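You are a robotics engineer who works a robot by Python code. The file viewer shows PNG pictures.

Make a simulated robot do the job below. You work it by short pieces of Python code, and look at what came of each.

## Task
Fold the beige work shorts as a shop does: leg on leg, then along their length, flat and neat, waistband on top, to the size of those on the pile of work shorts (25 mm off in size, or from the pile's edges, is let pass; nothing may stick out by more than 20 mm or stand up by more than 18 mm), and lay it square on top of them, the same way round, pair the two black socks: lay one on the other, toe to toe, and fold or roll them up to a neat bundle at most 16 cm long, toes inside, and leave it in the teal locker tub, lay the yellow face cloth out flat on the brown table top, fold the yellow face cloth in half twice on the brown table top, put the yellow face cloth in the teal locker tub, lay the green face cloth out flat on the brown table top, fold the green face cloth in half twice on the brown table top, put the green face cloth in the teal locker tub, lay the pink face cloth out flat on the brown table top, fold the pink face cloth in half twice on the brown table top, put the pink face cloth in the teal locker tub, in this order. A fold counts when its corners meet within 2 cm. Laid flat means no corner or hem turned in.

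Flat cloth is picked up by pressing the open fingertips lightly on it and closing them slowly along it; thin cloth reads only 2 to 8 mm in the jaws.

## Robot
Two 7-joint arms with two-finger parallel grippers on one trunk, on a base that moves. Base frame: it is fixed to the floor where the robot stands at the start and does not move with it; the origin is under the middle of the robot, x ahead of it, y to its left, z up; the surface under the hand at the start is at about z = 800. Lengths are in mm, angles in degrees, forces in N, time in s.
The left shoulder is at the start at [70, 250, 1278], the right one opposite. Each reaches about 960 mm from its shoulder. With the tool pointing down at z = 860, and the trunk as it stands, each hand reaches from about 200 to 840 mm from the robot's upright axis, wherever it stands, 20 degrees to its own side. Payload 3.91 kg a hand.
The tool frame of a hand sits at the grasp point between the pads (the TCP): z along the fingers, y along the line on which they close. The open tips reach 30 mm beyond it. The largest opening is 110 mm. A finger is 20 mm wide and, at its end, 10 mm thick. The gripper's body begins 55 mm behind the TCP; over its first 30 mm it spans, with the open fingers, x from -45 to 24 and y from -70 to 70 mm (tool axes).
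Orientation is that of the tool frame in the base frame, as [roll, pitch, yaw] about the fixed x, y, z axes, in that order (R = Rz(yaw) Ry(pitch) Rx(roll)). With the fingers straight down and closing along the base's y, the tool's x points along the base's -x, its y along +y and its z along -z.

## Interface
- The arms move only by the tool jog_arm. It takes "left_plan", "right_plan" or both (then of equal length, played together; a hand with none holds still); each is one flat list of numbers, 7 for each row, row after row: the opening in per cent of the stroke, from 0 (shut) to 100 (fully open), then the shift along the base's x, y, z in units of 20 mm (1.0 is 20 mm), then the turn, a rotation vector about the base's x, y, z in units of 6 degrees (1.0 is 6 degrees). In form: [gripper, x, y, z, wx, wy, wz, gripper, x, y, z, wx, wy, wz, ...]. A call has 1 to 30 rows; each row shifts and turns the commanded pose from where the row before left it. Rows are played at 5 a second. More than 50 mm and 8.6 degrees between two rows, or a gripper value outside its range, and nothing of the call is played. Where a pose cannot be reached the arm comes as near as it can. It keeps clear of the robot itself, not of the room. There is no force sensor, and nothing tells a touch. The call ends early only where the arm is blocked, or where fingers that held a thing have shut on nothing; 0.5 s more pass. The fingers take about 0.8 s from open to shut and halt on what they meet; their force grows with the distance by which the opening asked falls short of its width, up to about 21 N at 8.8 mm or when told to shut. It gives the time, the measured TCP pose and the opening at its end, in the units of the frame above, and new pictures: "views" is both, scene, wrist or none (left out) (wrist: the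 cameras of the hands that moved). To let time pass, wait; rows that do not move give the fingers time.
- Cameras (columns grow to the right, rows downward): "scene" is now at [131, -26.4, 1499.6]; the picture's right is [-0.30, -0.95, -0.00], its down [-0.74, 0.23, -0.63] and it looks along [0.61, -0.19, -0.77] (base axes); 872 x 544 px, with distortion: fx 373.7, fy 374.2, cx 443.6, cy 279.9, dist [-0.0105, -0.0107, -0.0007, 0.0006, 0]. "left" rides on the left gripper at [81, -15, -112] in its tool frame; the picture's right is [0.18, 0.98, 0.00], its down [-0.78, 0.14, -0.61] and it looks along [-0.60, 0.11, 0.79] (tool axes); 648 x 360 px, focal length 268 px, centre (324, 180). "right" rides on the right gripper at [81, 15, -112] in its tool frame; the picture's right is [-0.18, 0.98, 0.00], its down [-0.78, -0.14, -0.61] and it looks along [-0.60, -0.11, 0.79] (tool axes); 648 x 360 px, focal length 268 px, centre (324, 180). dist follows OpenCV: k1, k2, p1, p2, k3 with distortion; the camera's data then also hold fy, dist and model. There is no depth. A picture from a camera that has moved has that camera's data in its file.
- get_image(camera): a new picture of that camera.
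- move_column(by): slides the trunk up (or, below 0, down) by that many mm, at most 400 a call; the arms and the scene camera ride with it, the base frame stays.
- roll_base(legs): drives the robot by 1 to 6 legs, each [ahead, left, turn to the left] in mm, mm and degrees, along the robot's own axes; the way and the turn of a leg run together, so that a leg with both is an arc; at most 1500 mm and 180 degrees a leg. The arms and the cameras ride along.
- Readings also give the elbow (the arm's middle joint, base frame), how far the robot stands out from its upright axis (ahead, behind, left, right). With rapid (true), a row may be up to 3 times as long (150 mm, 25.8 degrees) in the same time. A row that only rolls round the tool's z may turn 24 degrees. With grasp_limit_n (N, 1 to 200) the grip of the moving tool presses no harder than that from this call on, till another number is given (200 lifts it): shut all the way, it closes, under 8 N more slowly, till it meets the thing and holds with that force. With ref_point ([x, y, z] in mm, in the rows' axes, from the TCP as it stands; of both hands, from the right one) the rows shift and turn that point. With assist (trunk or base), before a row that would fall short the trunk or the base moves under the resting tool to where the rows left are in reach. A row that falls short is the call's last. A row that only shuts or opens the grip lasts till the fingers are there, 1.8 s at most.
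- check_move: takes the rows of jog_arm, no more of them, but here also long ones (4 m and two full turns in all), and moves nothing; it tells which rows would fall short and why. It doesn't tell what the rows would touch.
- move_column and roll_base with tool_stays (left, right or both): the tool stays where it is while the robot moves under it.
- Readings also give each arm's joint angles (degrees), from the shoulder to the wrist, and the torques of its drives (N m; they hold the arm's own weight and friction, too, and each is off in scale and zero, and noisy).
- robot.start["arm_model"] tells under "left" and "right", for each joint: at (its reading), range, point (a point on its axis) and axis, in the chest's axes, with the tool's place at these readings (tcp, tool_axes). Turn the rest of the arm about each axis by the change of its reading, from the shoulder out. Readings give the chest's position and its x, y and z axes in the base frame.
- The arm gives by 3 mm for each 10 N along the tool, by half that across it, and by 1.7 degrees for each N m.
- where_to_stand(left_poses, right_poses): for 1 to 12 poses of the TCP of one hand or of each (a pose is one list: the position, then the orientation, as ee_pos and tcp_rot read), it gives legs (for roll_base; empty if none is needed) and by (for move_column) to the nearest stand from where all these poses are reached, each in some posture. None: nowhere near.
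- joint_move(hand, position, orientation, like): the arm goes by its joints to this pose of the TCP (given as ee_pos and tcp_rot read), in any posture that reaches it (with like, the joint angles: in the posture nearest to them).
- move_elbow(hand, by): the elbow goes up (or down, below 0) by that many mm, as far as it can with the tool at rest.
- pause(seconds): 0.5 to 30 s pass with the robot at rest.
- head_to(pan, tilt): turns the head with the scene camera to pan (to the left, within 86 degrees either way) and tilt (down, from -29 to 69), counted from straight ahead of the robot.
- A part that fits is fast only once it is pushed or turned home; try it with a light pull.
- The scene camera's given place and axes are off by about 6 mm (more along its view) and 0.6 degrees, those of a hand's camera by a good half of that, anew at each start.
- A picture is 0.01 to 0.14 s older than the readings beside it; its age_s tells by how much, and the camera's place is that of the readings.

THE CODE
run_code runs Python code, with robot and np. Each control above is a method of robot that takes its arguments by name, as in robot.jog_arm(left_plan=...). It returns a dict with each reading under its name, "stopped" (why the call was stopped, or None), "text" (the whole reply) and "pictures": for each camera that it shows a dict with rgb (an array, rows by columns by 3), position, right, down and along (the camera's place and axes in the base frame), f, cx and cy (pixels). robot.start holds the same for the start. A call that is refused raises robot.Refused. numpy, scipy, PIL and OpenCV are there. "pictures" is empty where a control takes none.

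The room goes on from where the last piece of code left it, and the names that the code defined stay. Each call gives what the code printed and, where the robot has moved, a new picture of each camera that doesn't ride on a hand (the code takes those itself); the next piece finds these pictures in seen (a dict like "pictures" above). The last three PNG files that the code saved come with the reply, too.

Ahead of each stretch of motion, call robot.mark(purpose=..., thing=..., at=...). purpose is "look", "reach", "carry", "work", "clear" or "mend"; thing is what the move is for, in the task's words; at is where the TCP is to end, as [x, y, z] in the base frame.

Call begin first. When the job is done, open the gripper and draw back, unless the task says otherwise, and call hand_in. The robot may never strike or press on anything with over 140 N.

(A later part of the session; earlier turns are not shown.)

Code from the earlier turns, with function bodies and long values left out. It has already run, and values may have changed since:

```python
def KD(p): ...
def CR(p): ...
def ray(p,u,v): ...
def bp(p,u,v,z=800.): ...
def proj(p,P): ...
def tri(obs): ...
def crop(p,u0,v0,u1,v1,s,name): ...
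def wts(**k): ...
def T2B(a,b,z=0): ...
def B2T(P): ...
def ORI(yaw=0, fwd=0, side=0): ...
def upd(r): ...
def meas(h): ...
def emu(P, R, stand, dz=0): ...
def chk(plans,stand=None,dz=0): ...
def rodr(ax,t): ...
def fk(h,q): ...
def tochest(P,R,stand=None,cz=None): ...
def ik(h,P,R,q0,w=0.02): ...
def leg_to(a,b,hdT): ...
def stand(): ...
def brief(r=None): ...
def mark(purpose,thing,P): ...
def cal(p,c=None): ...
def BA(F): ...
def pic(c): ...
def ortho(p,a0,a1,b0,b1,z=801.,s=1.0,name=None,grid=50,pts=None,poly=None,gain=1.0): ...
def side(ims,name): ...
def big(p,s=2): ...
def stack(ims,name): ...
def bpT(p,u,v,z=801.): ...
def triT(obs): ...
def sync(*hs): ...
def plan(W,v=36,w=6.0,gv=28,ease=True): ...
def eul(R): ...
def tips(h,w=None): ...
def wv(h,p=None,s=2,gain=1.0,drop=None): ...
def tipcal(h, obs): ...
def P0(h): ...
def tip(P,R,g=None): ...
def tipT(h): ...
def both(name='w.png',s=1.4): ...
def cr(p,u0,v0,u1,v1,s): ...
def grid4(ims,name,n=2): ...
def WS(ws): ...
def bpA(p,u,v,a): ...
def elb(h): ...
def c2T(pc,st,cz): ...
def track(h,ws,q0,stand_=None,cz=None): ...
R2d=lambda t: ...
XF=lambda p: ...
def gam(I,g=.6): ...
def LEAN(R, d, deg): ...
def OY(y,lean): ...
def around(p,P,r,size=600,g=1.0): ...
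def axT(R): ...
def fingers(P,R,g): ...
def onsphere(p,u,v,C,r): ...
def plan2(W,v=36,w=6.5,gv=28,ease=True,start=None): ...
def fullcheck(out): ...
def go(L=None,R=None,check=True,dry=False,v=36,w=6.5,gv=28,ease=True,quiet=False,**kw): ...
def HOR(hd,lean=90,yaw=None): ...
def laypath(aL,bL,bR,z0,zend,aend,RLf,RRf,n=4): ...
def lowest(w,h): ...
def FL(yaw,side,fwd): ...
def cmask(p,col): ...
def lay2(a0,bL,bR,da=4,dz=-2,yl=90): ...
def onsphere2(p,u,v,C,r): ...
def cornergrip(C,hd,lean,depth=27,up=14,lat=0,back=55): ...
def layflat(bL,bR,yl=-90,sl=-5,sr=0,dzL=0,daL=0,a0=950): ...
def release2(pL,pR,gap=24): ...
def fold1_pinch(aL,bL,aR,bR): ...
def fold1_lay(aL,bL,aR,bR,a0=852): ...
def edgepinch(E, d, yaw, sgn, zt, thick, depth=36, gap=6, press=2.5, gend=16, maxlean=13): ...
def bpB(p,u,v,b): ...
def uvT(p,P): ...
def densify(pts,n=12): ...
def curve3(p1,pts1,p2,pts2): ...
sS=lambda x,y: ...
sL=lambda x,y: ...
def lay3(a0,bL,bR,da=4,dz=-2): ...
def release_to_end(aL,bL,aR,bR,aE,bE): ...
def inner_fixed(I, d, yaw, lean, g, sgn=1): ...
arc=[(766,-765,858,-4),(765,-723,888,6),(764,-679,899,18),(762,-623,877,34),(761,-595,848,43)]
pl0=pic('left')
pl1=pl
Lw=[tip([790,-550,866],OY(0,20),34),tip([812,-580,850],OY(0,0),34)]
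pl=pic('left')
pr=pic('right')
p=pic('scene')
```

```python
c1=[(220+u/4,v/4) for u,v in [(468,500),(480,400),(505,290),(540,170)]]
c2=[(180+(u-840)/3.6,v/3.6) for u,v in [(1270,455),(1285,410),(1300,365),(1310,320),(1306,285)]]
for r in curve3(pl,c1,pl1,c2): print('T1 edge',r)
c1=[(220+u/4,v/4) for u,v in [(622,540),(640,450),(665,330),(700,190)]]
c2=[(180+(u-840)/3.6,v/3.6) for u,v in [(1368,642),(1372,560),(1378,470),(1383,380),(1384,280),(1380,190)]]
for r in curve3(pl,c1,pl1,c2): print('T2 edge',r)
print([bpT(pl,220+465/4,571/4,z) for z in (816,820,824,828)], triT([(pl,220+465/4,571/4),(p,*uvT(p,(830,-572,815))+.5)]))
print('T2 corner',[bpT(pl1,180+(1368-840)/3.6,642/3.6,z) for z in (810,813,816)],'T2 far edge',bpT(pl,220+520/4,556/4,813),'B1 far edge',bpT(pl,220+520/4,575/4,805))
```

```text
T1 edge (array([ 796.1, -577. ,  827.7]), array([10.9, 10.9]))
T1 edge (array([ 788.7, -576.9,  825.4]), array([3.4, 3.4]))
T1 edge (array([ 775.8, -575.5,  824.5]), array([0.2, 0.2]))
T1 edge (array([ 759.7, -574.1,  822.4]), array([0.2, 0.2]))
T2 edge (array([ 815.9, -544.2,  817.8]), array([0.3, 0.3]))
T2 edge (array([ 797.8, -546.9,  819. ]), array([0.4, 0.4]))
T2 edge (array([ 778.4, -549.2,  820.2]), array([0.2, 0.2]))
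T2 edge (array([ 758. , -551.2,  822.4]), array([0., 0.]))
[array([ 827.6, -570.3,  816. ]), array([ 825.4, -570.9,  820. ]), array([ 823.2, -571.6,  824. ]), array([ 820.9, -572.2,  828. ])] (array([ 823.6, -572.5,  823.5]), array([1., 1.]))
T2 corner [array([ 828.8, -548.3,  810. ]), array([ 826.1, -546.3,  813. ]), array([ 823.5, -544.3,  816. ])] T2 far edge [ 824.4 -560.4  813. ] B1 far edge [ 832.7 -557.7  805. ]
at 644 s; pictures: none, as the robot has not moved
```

```python
V=OY(0,0)
mark('work','green face cloth',T2B(811,-591,847.5))
go(L=[tip([810.5,-581,830],V,34),tip([810.5,-581,817.5],V,34)],v=[14,7])
pl2=pic('left')
go(L=[tip([810.5,-586,817],V,24),tip([810.5,-591,817],V,14),(None,None,0)],v=6,gv=5,ease=False)
pl=pic('left'); side([cr(pl2,220,0,460,230,4),cr(pl,220,0,460,230,4)],'w.png')
```

```text
left 5 rows tip [ 810.5 -580.2  817.5] lag [-0.1  0.6  0. ] rot 0.3 w 32.8 q [ 58  27 -70  93  62 -95  60]
left 5 rows tip [ 810.2 -590.4  817.4] lag [-0.2  0.4  0.4] rot 0.5 w 3.1 q [ 58  25 -70  92  62 -96  60]
at 651 s; pictures: scene, w.png
```

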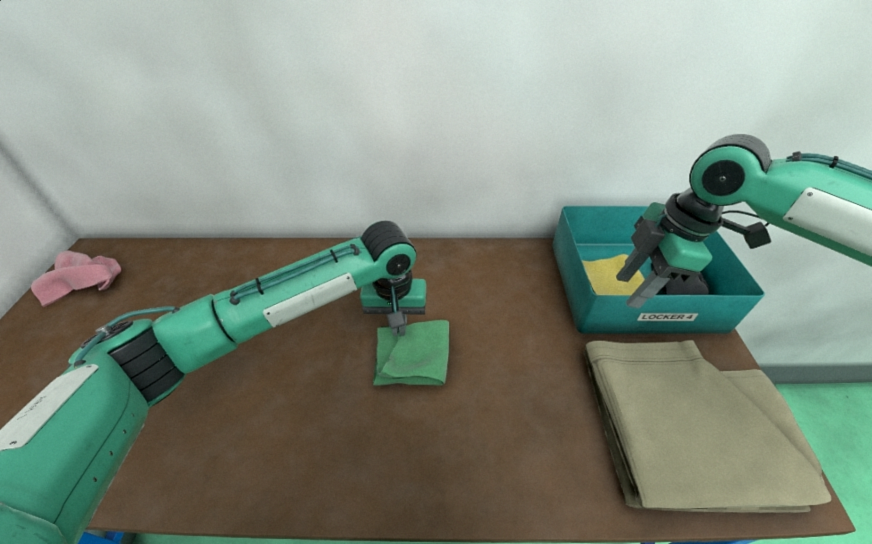

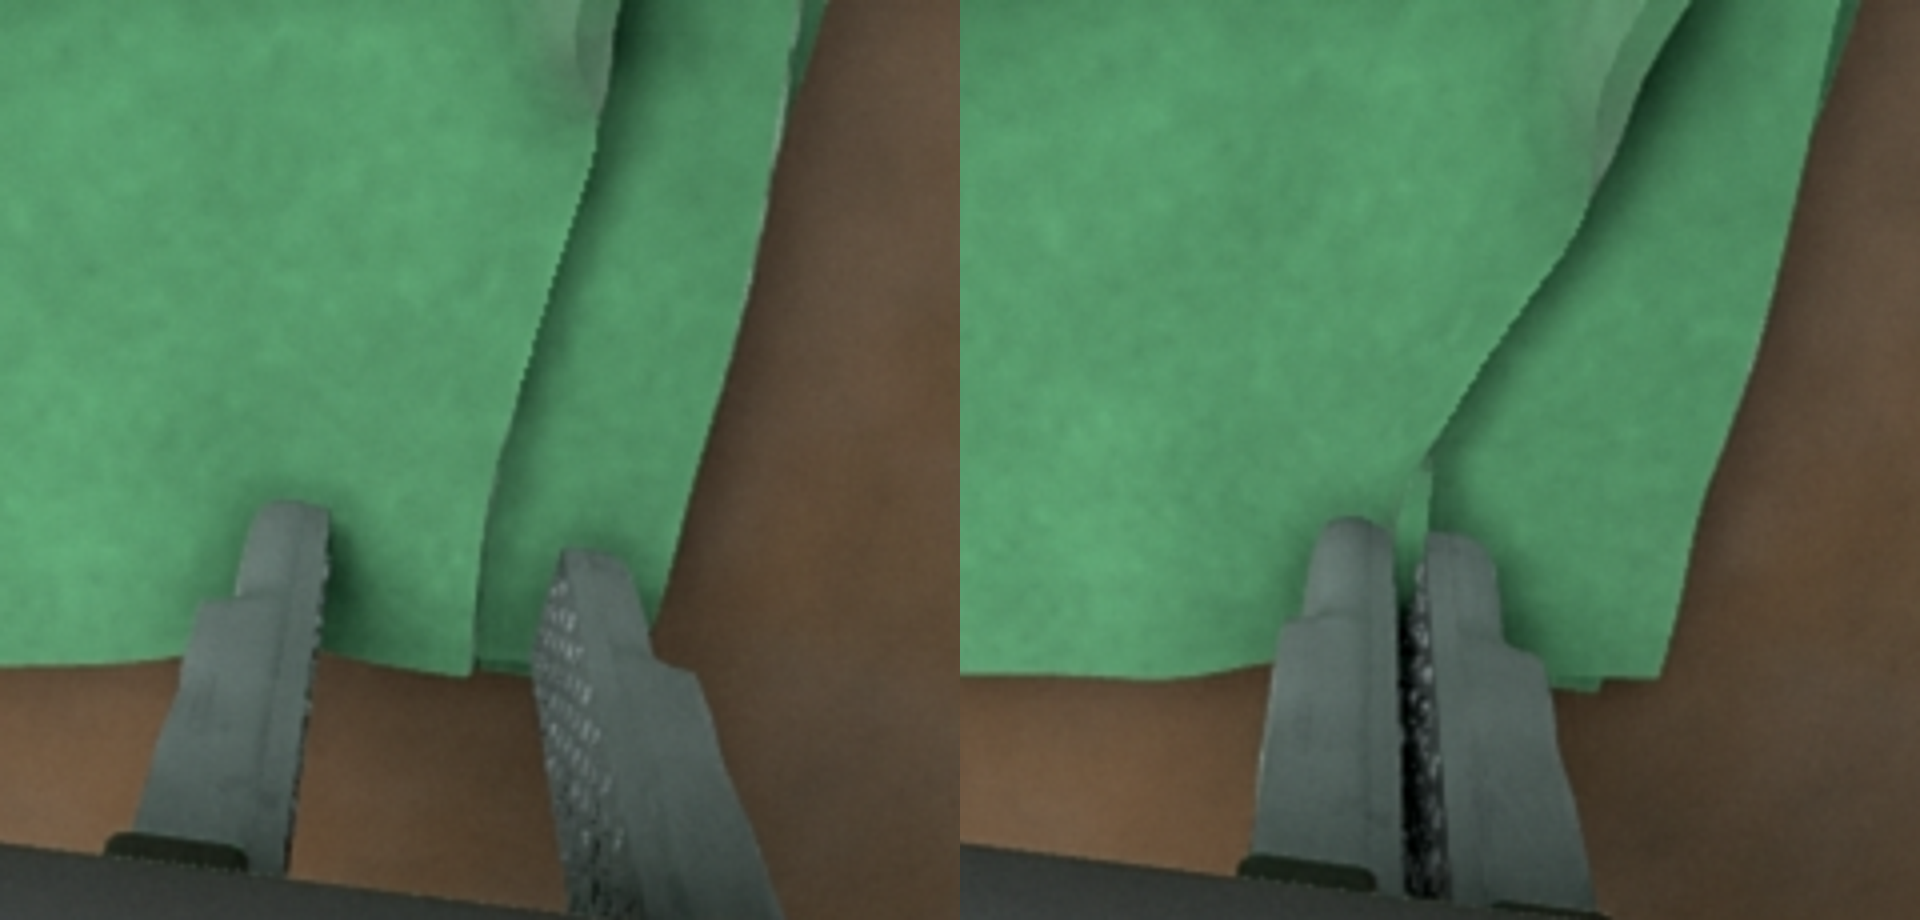

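```python
print('T2',bpT(pl,220+(1662-960)/4,678/4,815),'B1',bpT(pl,220+(1598-960)/4,690/4,805))
Lw=[tip([807,-598,842],V),tip([801,-598,866],V)]
go(L=Lw,v=10)
pl=pic('left'); pr=pic('right'); p=pic('scene'); side([cr(pl,180,0,480,230,3.6),cr(p,350,280,470,400,6.5)],'w.png')
```

```text
T2 [ 820.5 -544.3  815. ] B1 [ 831.2 -549.9  805. ]
left 7 rows tip [ 801.  -597.5  865.9] lag [-0.   0.2 -0.1] rot 0.5 w 3.1 q [  62   26  -69   96   65 -100   64]
at 653 s; pictures: scene, w.png
```

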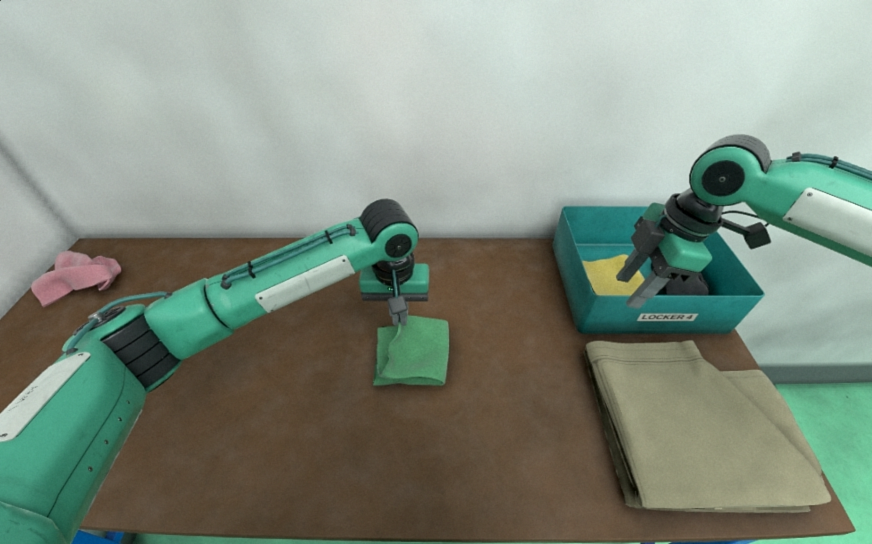

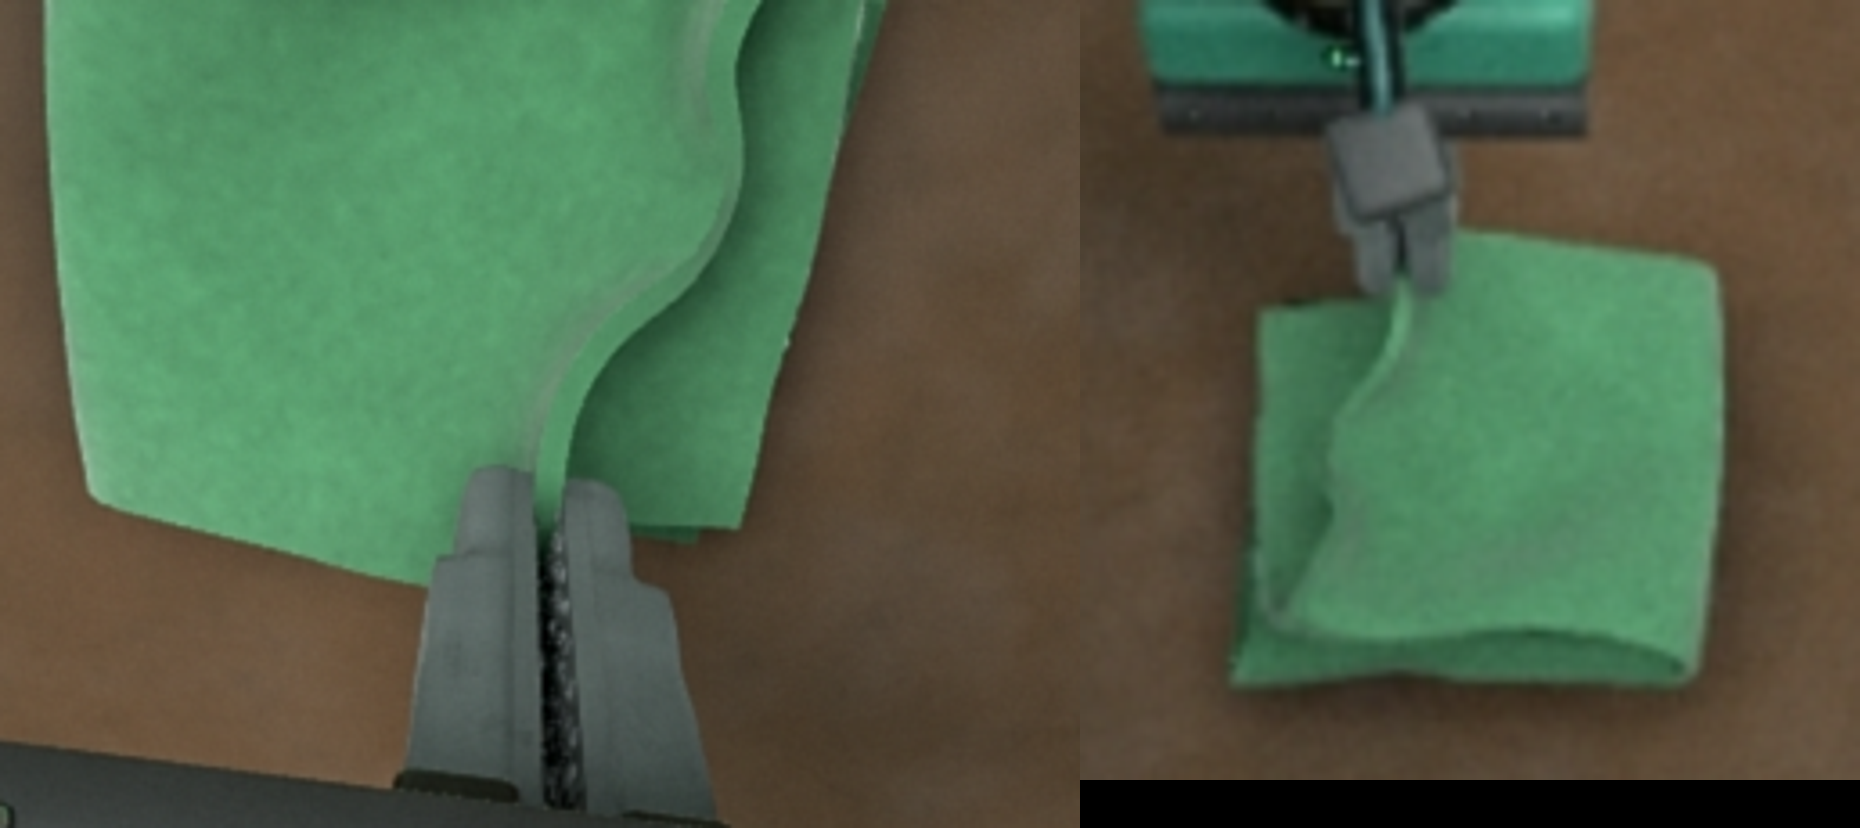

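```python
Lw=[tip([806,-582,865],OY(0,3)),tip([810,-566,850],OY(0,8)),tip([811,-559,834],OY(0,14)),tip([811,-558,825],OY(0,16))]
mark('work','green face cloth',T2B(*Lw[-1][0]))
go(L=Lw,v=9)
pl=pic('left'); pr=pic('right'); p=pic('scene'); side([cr(pl,180,0,480,230,3.6),cr(p,350,280,470,400,6.5)],'w.png'); ortho(p,660,880,-760,-480,z=815,s=5,name='o.png',grid=20)
```

```text
left 11 rows tip [ 810.8 -556.6  824.6] lag [-0.2  1.3 -0.3] rot 0.3 w 3.1 q [ 52  35 -62  96  70 -84  52]
at 656 s; pictures: scene, w.png, o.png
```

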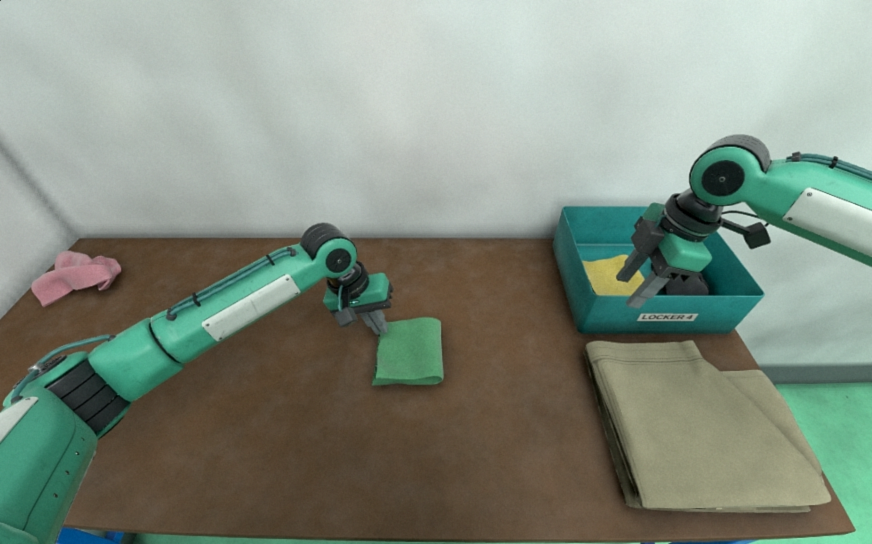

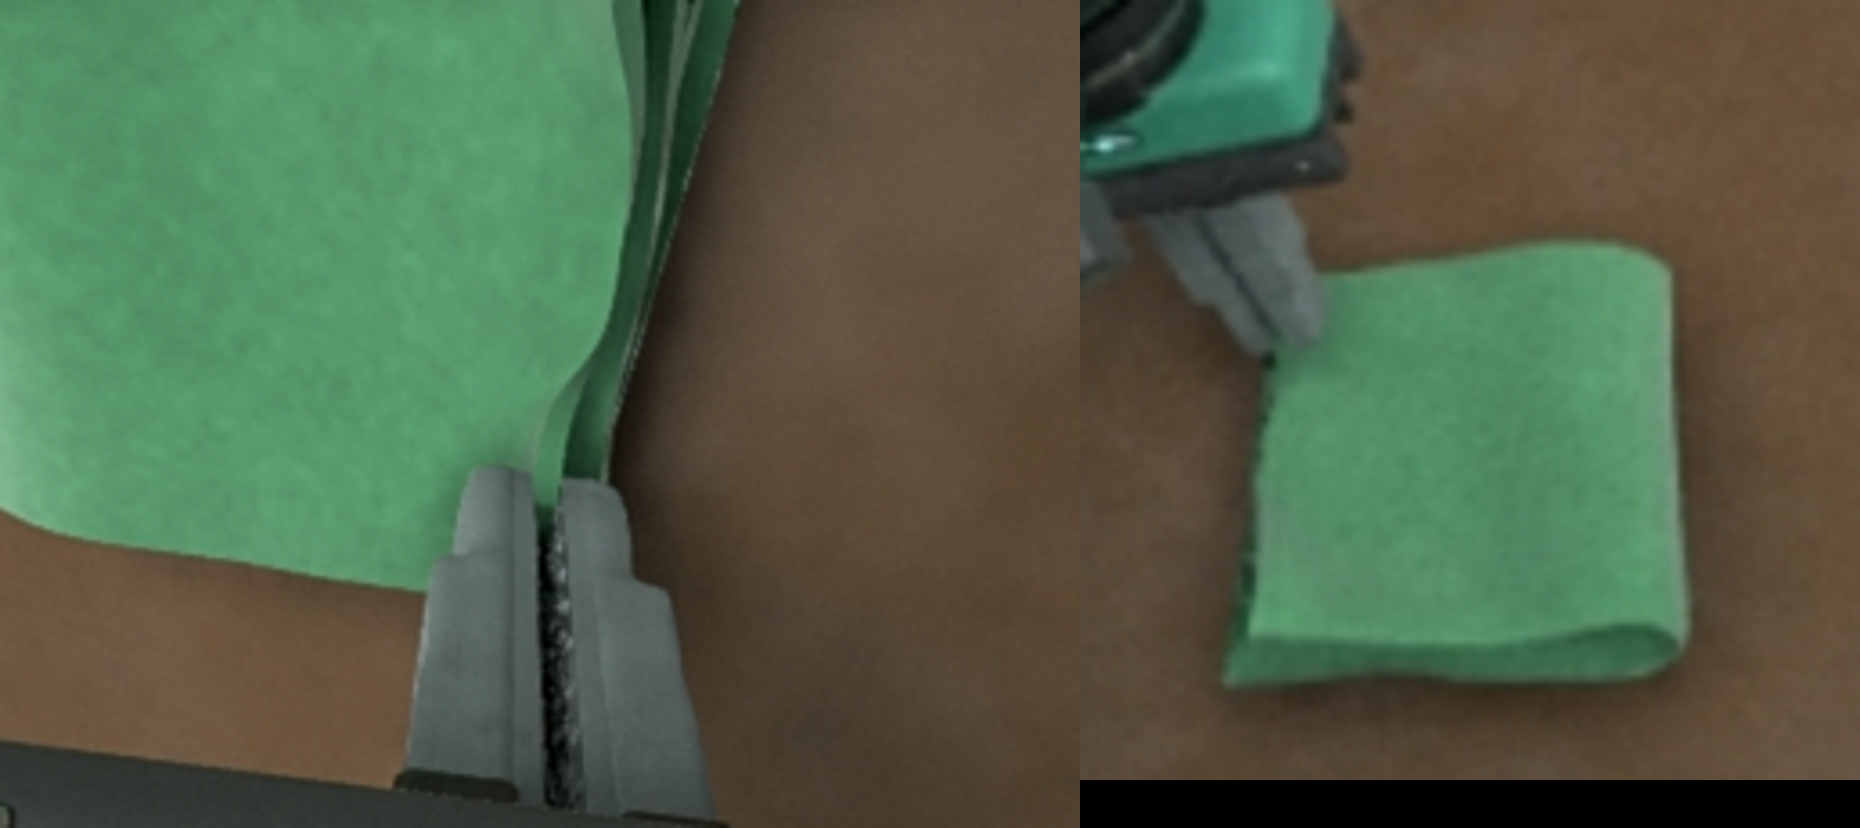

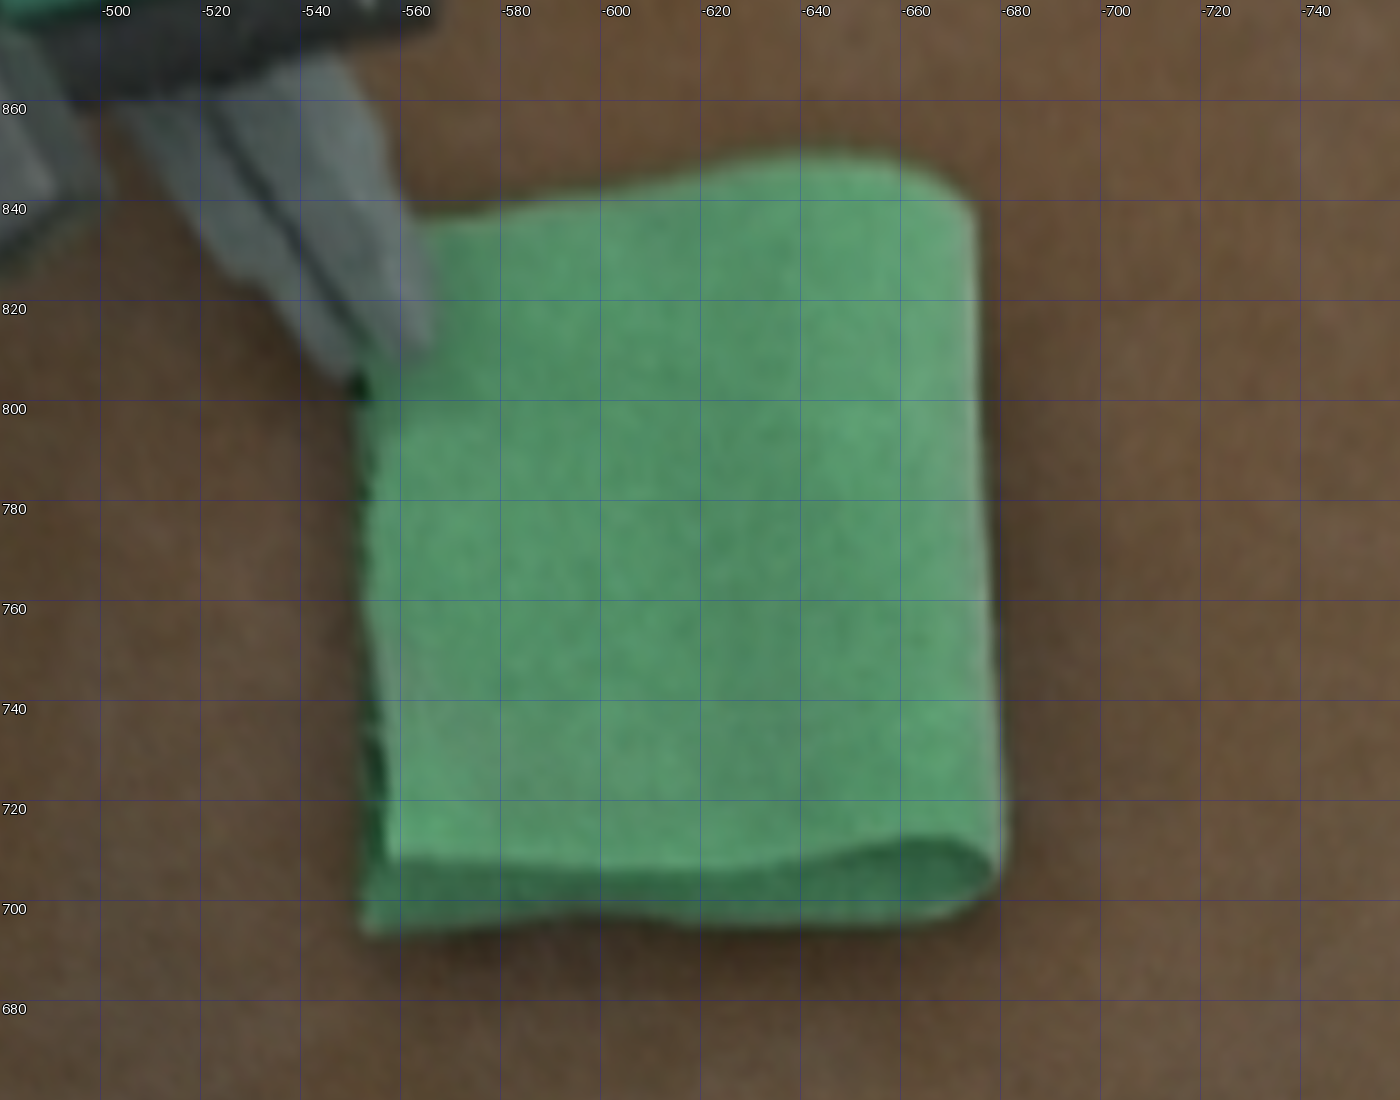

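```python
Lw=[tip([811,-550,829],OY(0,16),22),tip([808,-535,852],OY(0,20),26),tip([792,-500,872],OY(0,34),34)]
mark('clear','green face cloth',T2B(*Lw[-1][0]))
go(L=Lw,v=[6,14,22],gv=7)
pl=pic('left'); pr=pic('right'); p=pic('scene'); side([cr(pl,200,0,400,200,5),cr(p,350,290,470,400,7)],'w.png'); ortho(p,660,880,-760,-480,z=815,s=5,name='o.png',grid=20)
```

```text
left 9 rows tip [ 791.8 -499.3  872.1] lag [-0.3  0.6  0.1] rot 0.3 w 34.7 q [ 46  48 -51 101  88 -75  40]
at 658 s; pictures: scene, w.png, o.png
```

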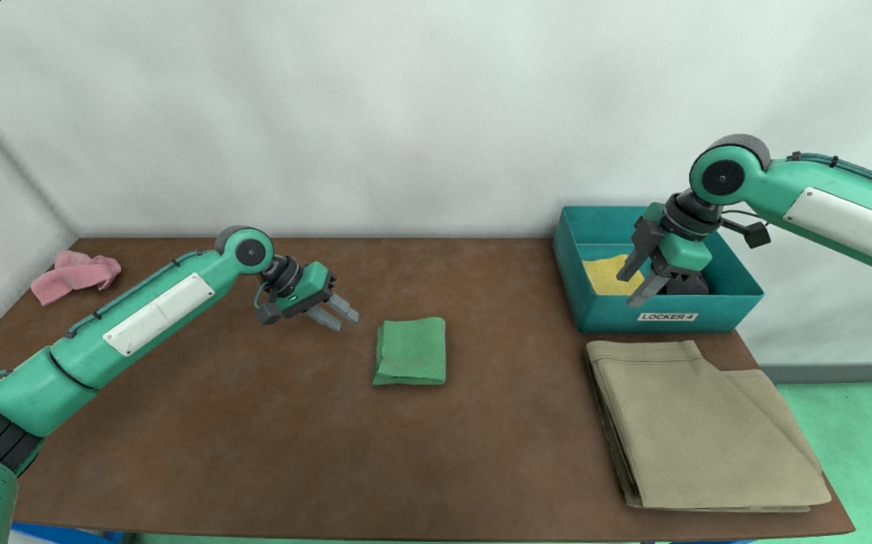

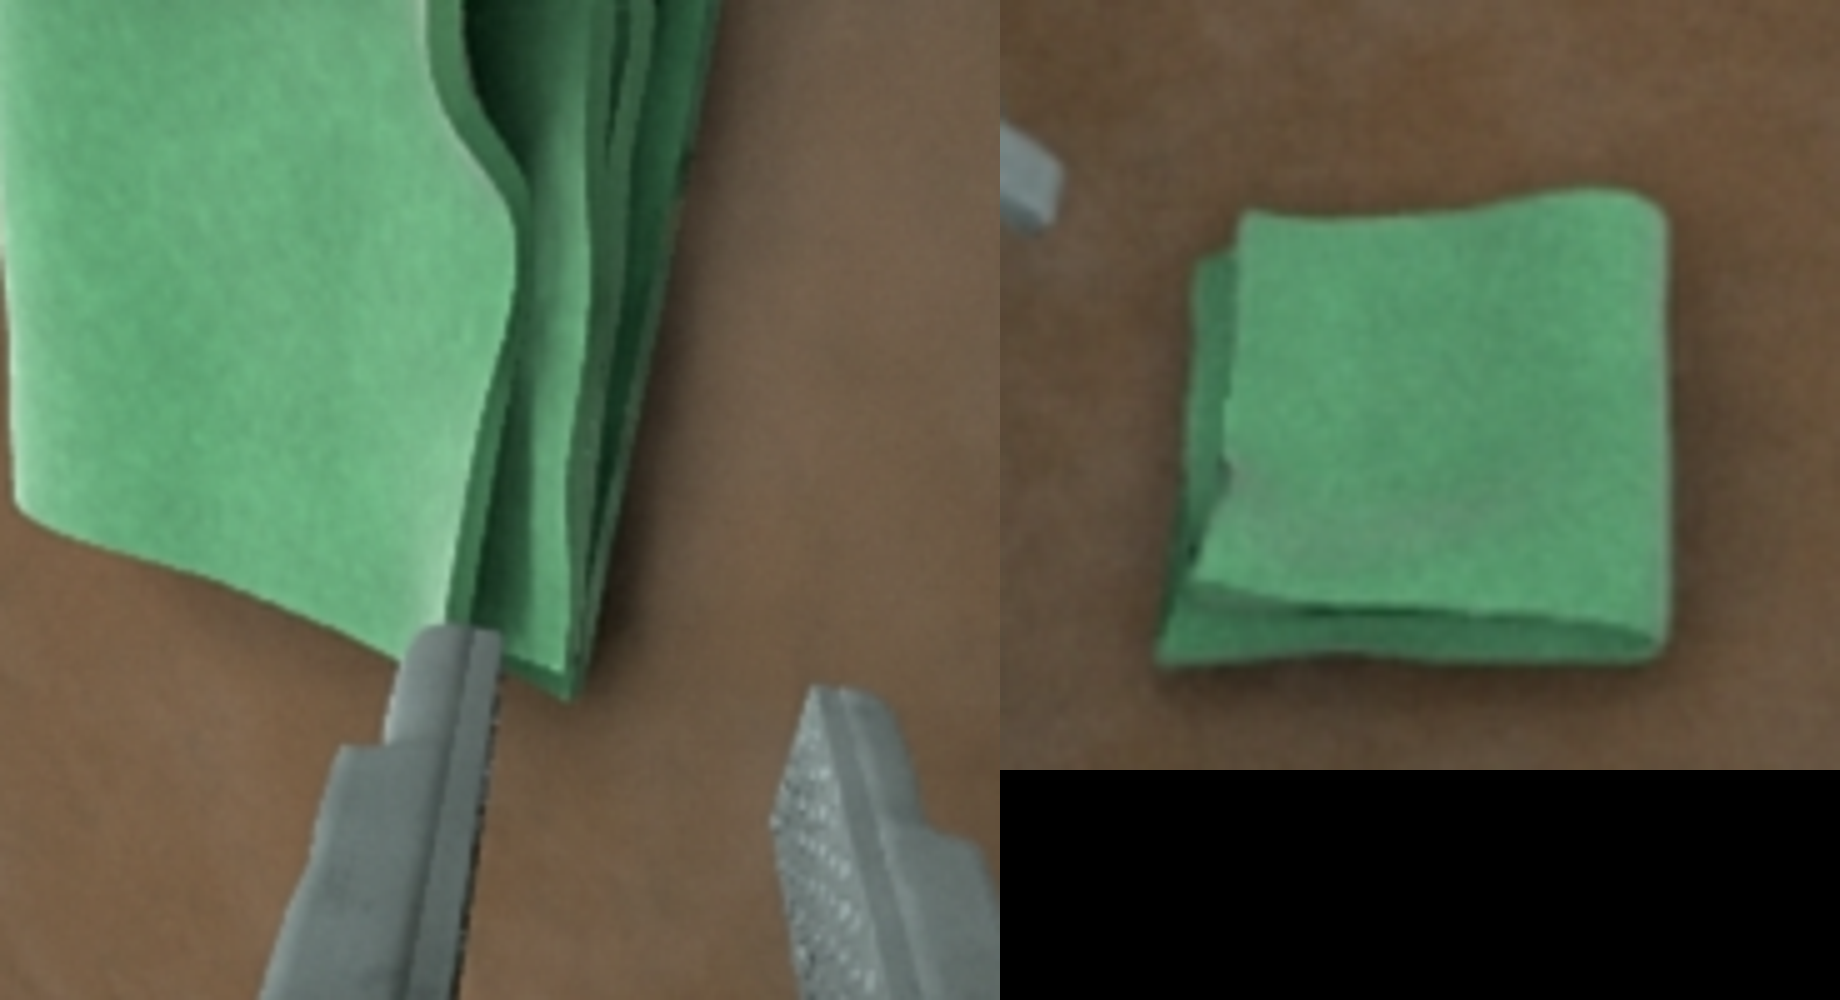

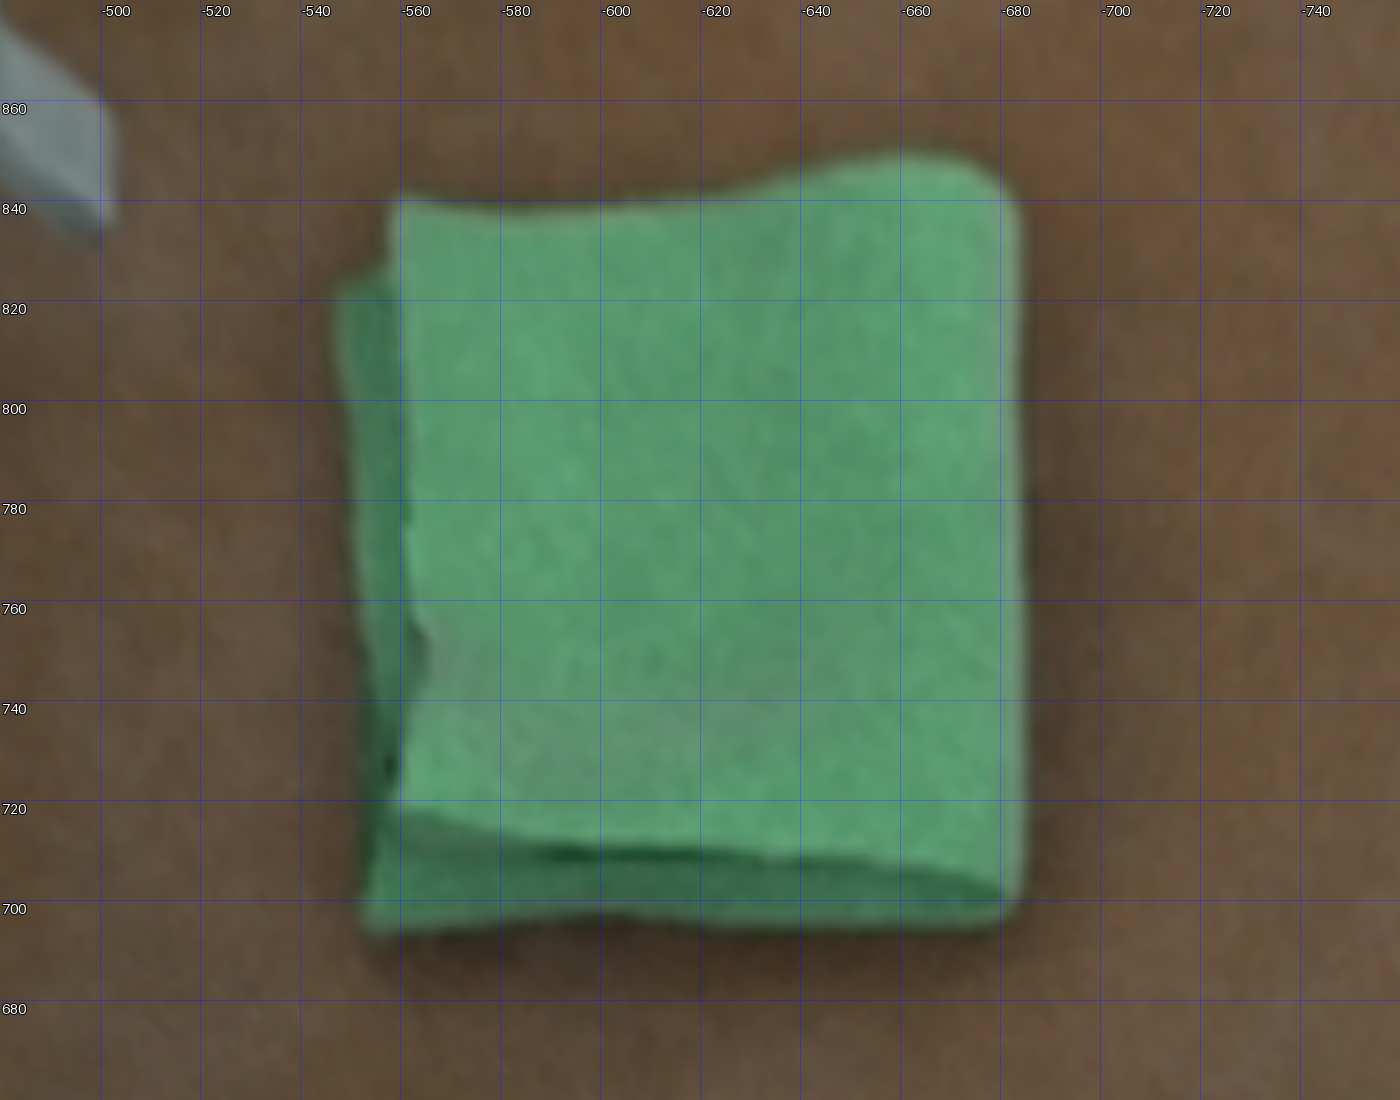

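```python
pl1=pl
Rw=[tip([775,-830,960],ORI(45,0,13),44),tip([783,-700,900],OY(0,-12),44),tip([784,-674,868],OY(0,-11),44)]
mark('reach','green face cloth',T2B(*Rw[-1][0]))
go(R=Rw,v=[40,36,22],w=7.5)
pl=pic('left'); pr=pic('right'); p=pic('scene'); side([cr(pr,240,0,500,230,4.4),cr(pr,400,110,480,190,10)],'w.png'); ortho(pr,680,870,-720,-510,z=818,s=5,name='o.png',grid=20)
```

```text
right 18 rows tip [ 784.2 -672.3  867.8] lag [ 0.3  1.7 -0.2] rot 0.2 w 44.9 q [ 80  22 -94  96  83 -73  74]
at 663 s; pictures: scene, w.png, o.png
```

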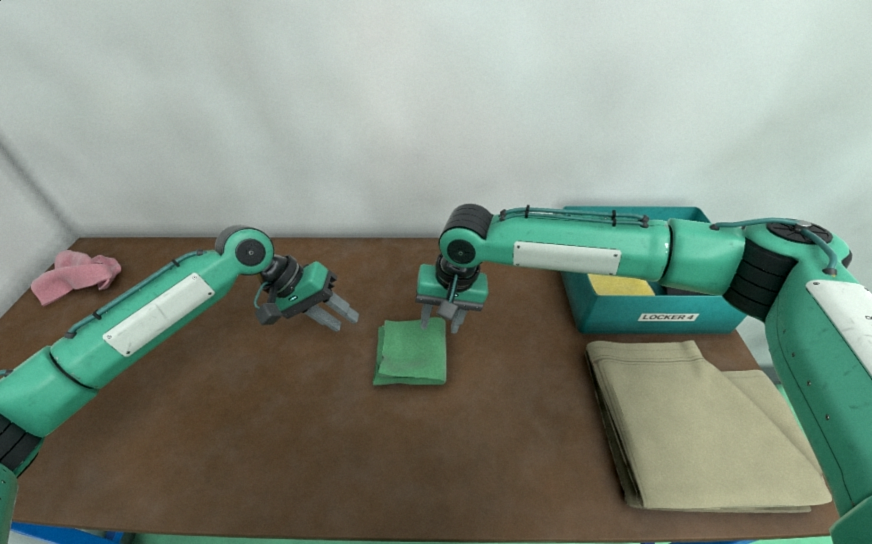

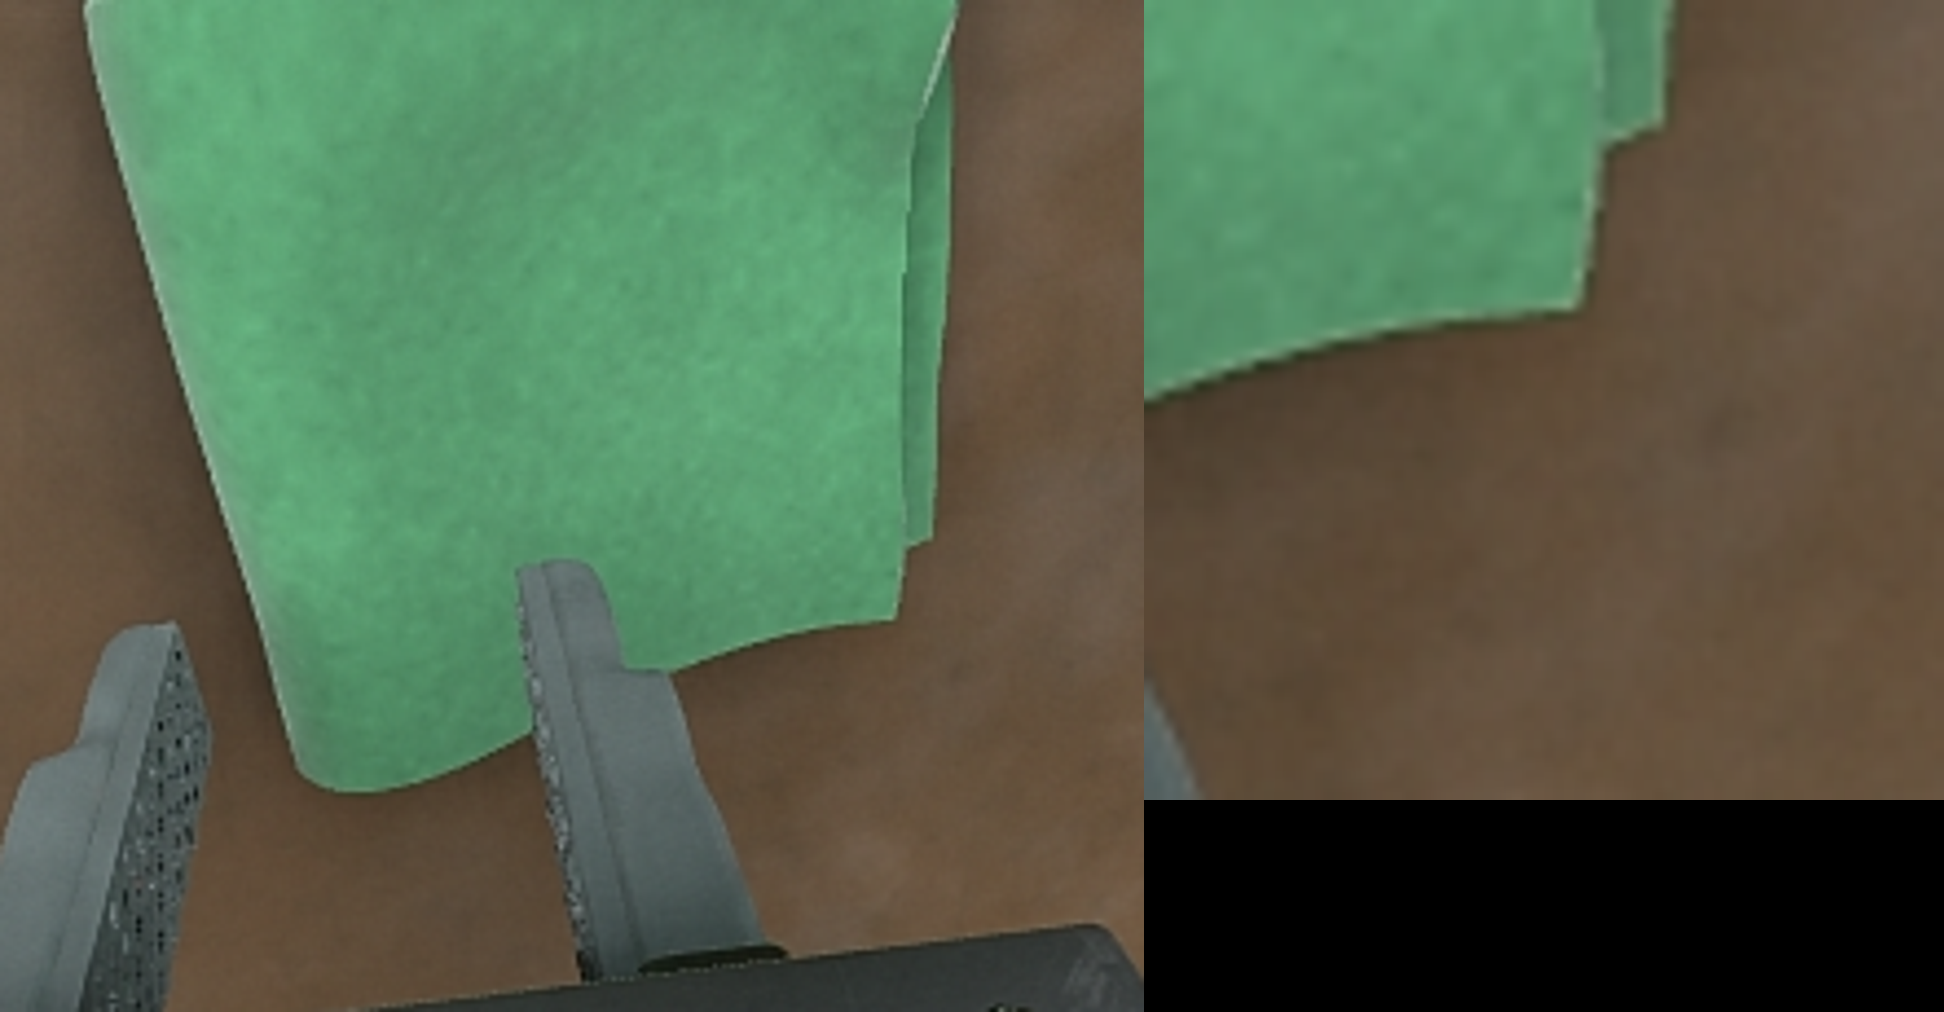

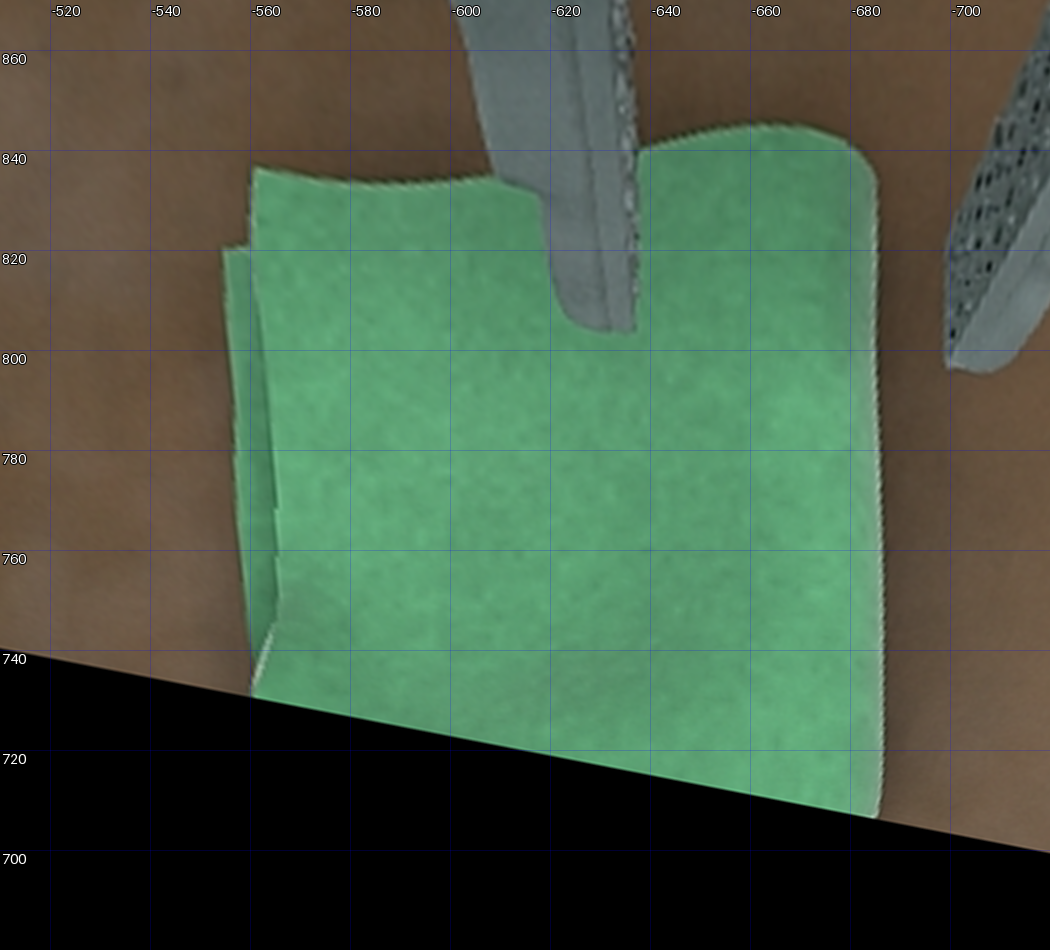

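```python
T2=triT([(pr,400+(1664-1144)/10,110+127/10),(pl1,200+561/5,668/5)]);print('T2',T2)
# T1 corner: extrapolate its left hem seen by the left camera
c2=[(200+u/5,v/5) for u,v in [(480,420),(460,520),(446,622),(436,700)]]
print('T1',curve3(pr,[(400+(1581-1144)/10,110+309/10),(400+(1598-1144)/10,110+170/10),(400+(1597-1144)/10,110+30/10)],pl1,c2))
print('B1',[bpT(pl1,200+570/5,702/5,z) for z in (803,805)])
pts=[(200+u/5,v/5) for u,v in [(570,702)]]
cr(pl1,290,90,340,150,16).save('c.png')
```

```text
T2 (array([ 825.9, -549.1,  810.3]), array([0.5, 0.5]))
T1 [(array([ 831.3, -565.2,  825.1]), array([0.3, 0.3])), (array([ 818.1, -564.9,  825.1]), array([0.3, 0.3])), (array([ 806. , -565.4,  823.9]), array([0.3, 0.3]))]
B1 [array([ 836.9, -550.4,  803. ]), array([ 835.6, -549.3,  805. ])]
at 663 s; pictures: c.png
```

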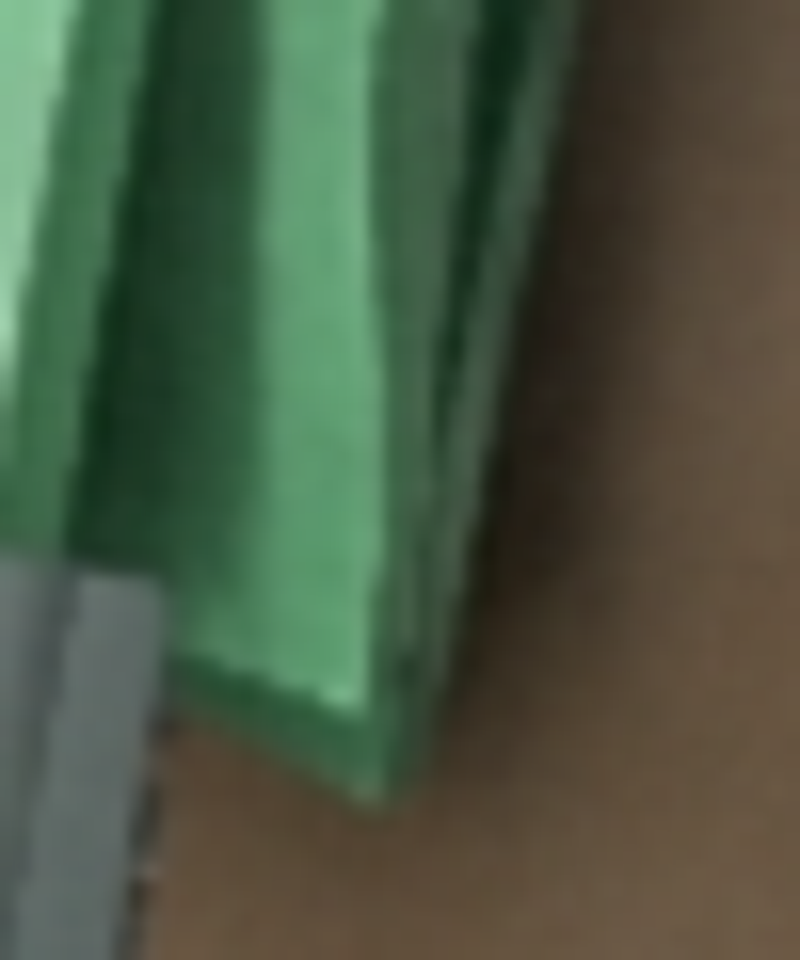

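```python
R30=OY(0,26)
print(fingers([820,-590,824],R30,34))
mark('work','green face cloth',T2B(*tip([820,-590,824],R30)[0]))
go(L=[tip([815,-575,862],R30,34),tip([820,-592,842],R30,34),tip([820,-589,823],R30,34)],v=[24,14,8])
pl2=pic('left'); pr2=pic('right')
mark('clear','green face cloth',T2B(796,-488,900))
go(L=[tip([820,-587,840],R30,34),tip([796,-505,876],OY(0,34),40)],v=[12,24])
pl=pic('left'); pr=pic('right'); p=pic('scene'); side([cr(pl2,240,40,420,220,3.6),cr(pl,220,0,400,180,3.6),cr(pr,400,90,480,170,8)],'w.png')
```

```text
(array([ 820. , -609.8,  833.6]), array([ 820. , -570.2,  814.4]))
left 9 rows tip [ 819.5 -587.6  824.1] lag [-0.5  1.4  1.1] rot 0.1 w 34.3 q [ 50  34 -59  94  75 -77  48]
left 7 rows tip [ 796.2 -503.7  876.2] lag [0.1 1.3 0.2] rot 0.4 w 41.0 q [ 46  47 -51 101  88 -76  40]
at 667 s; pictures: scene, w.png
```

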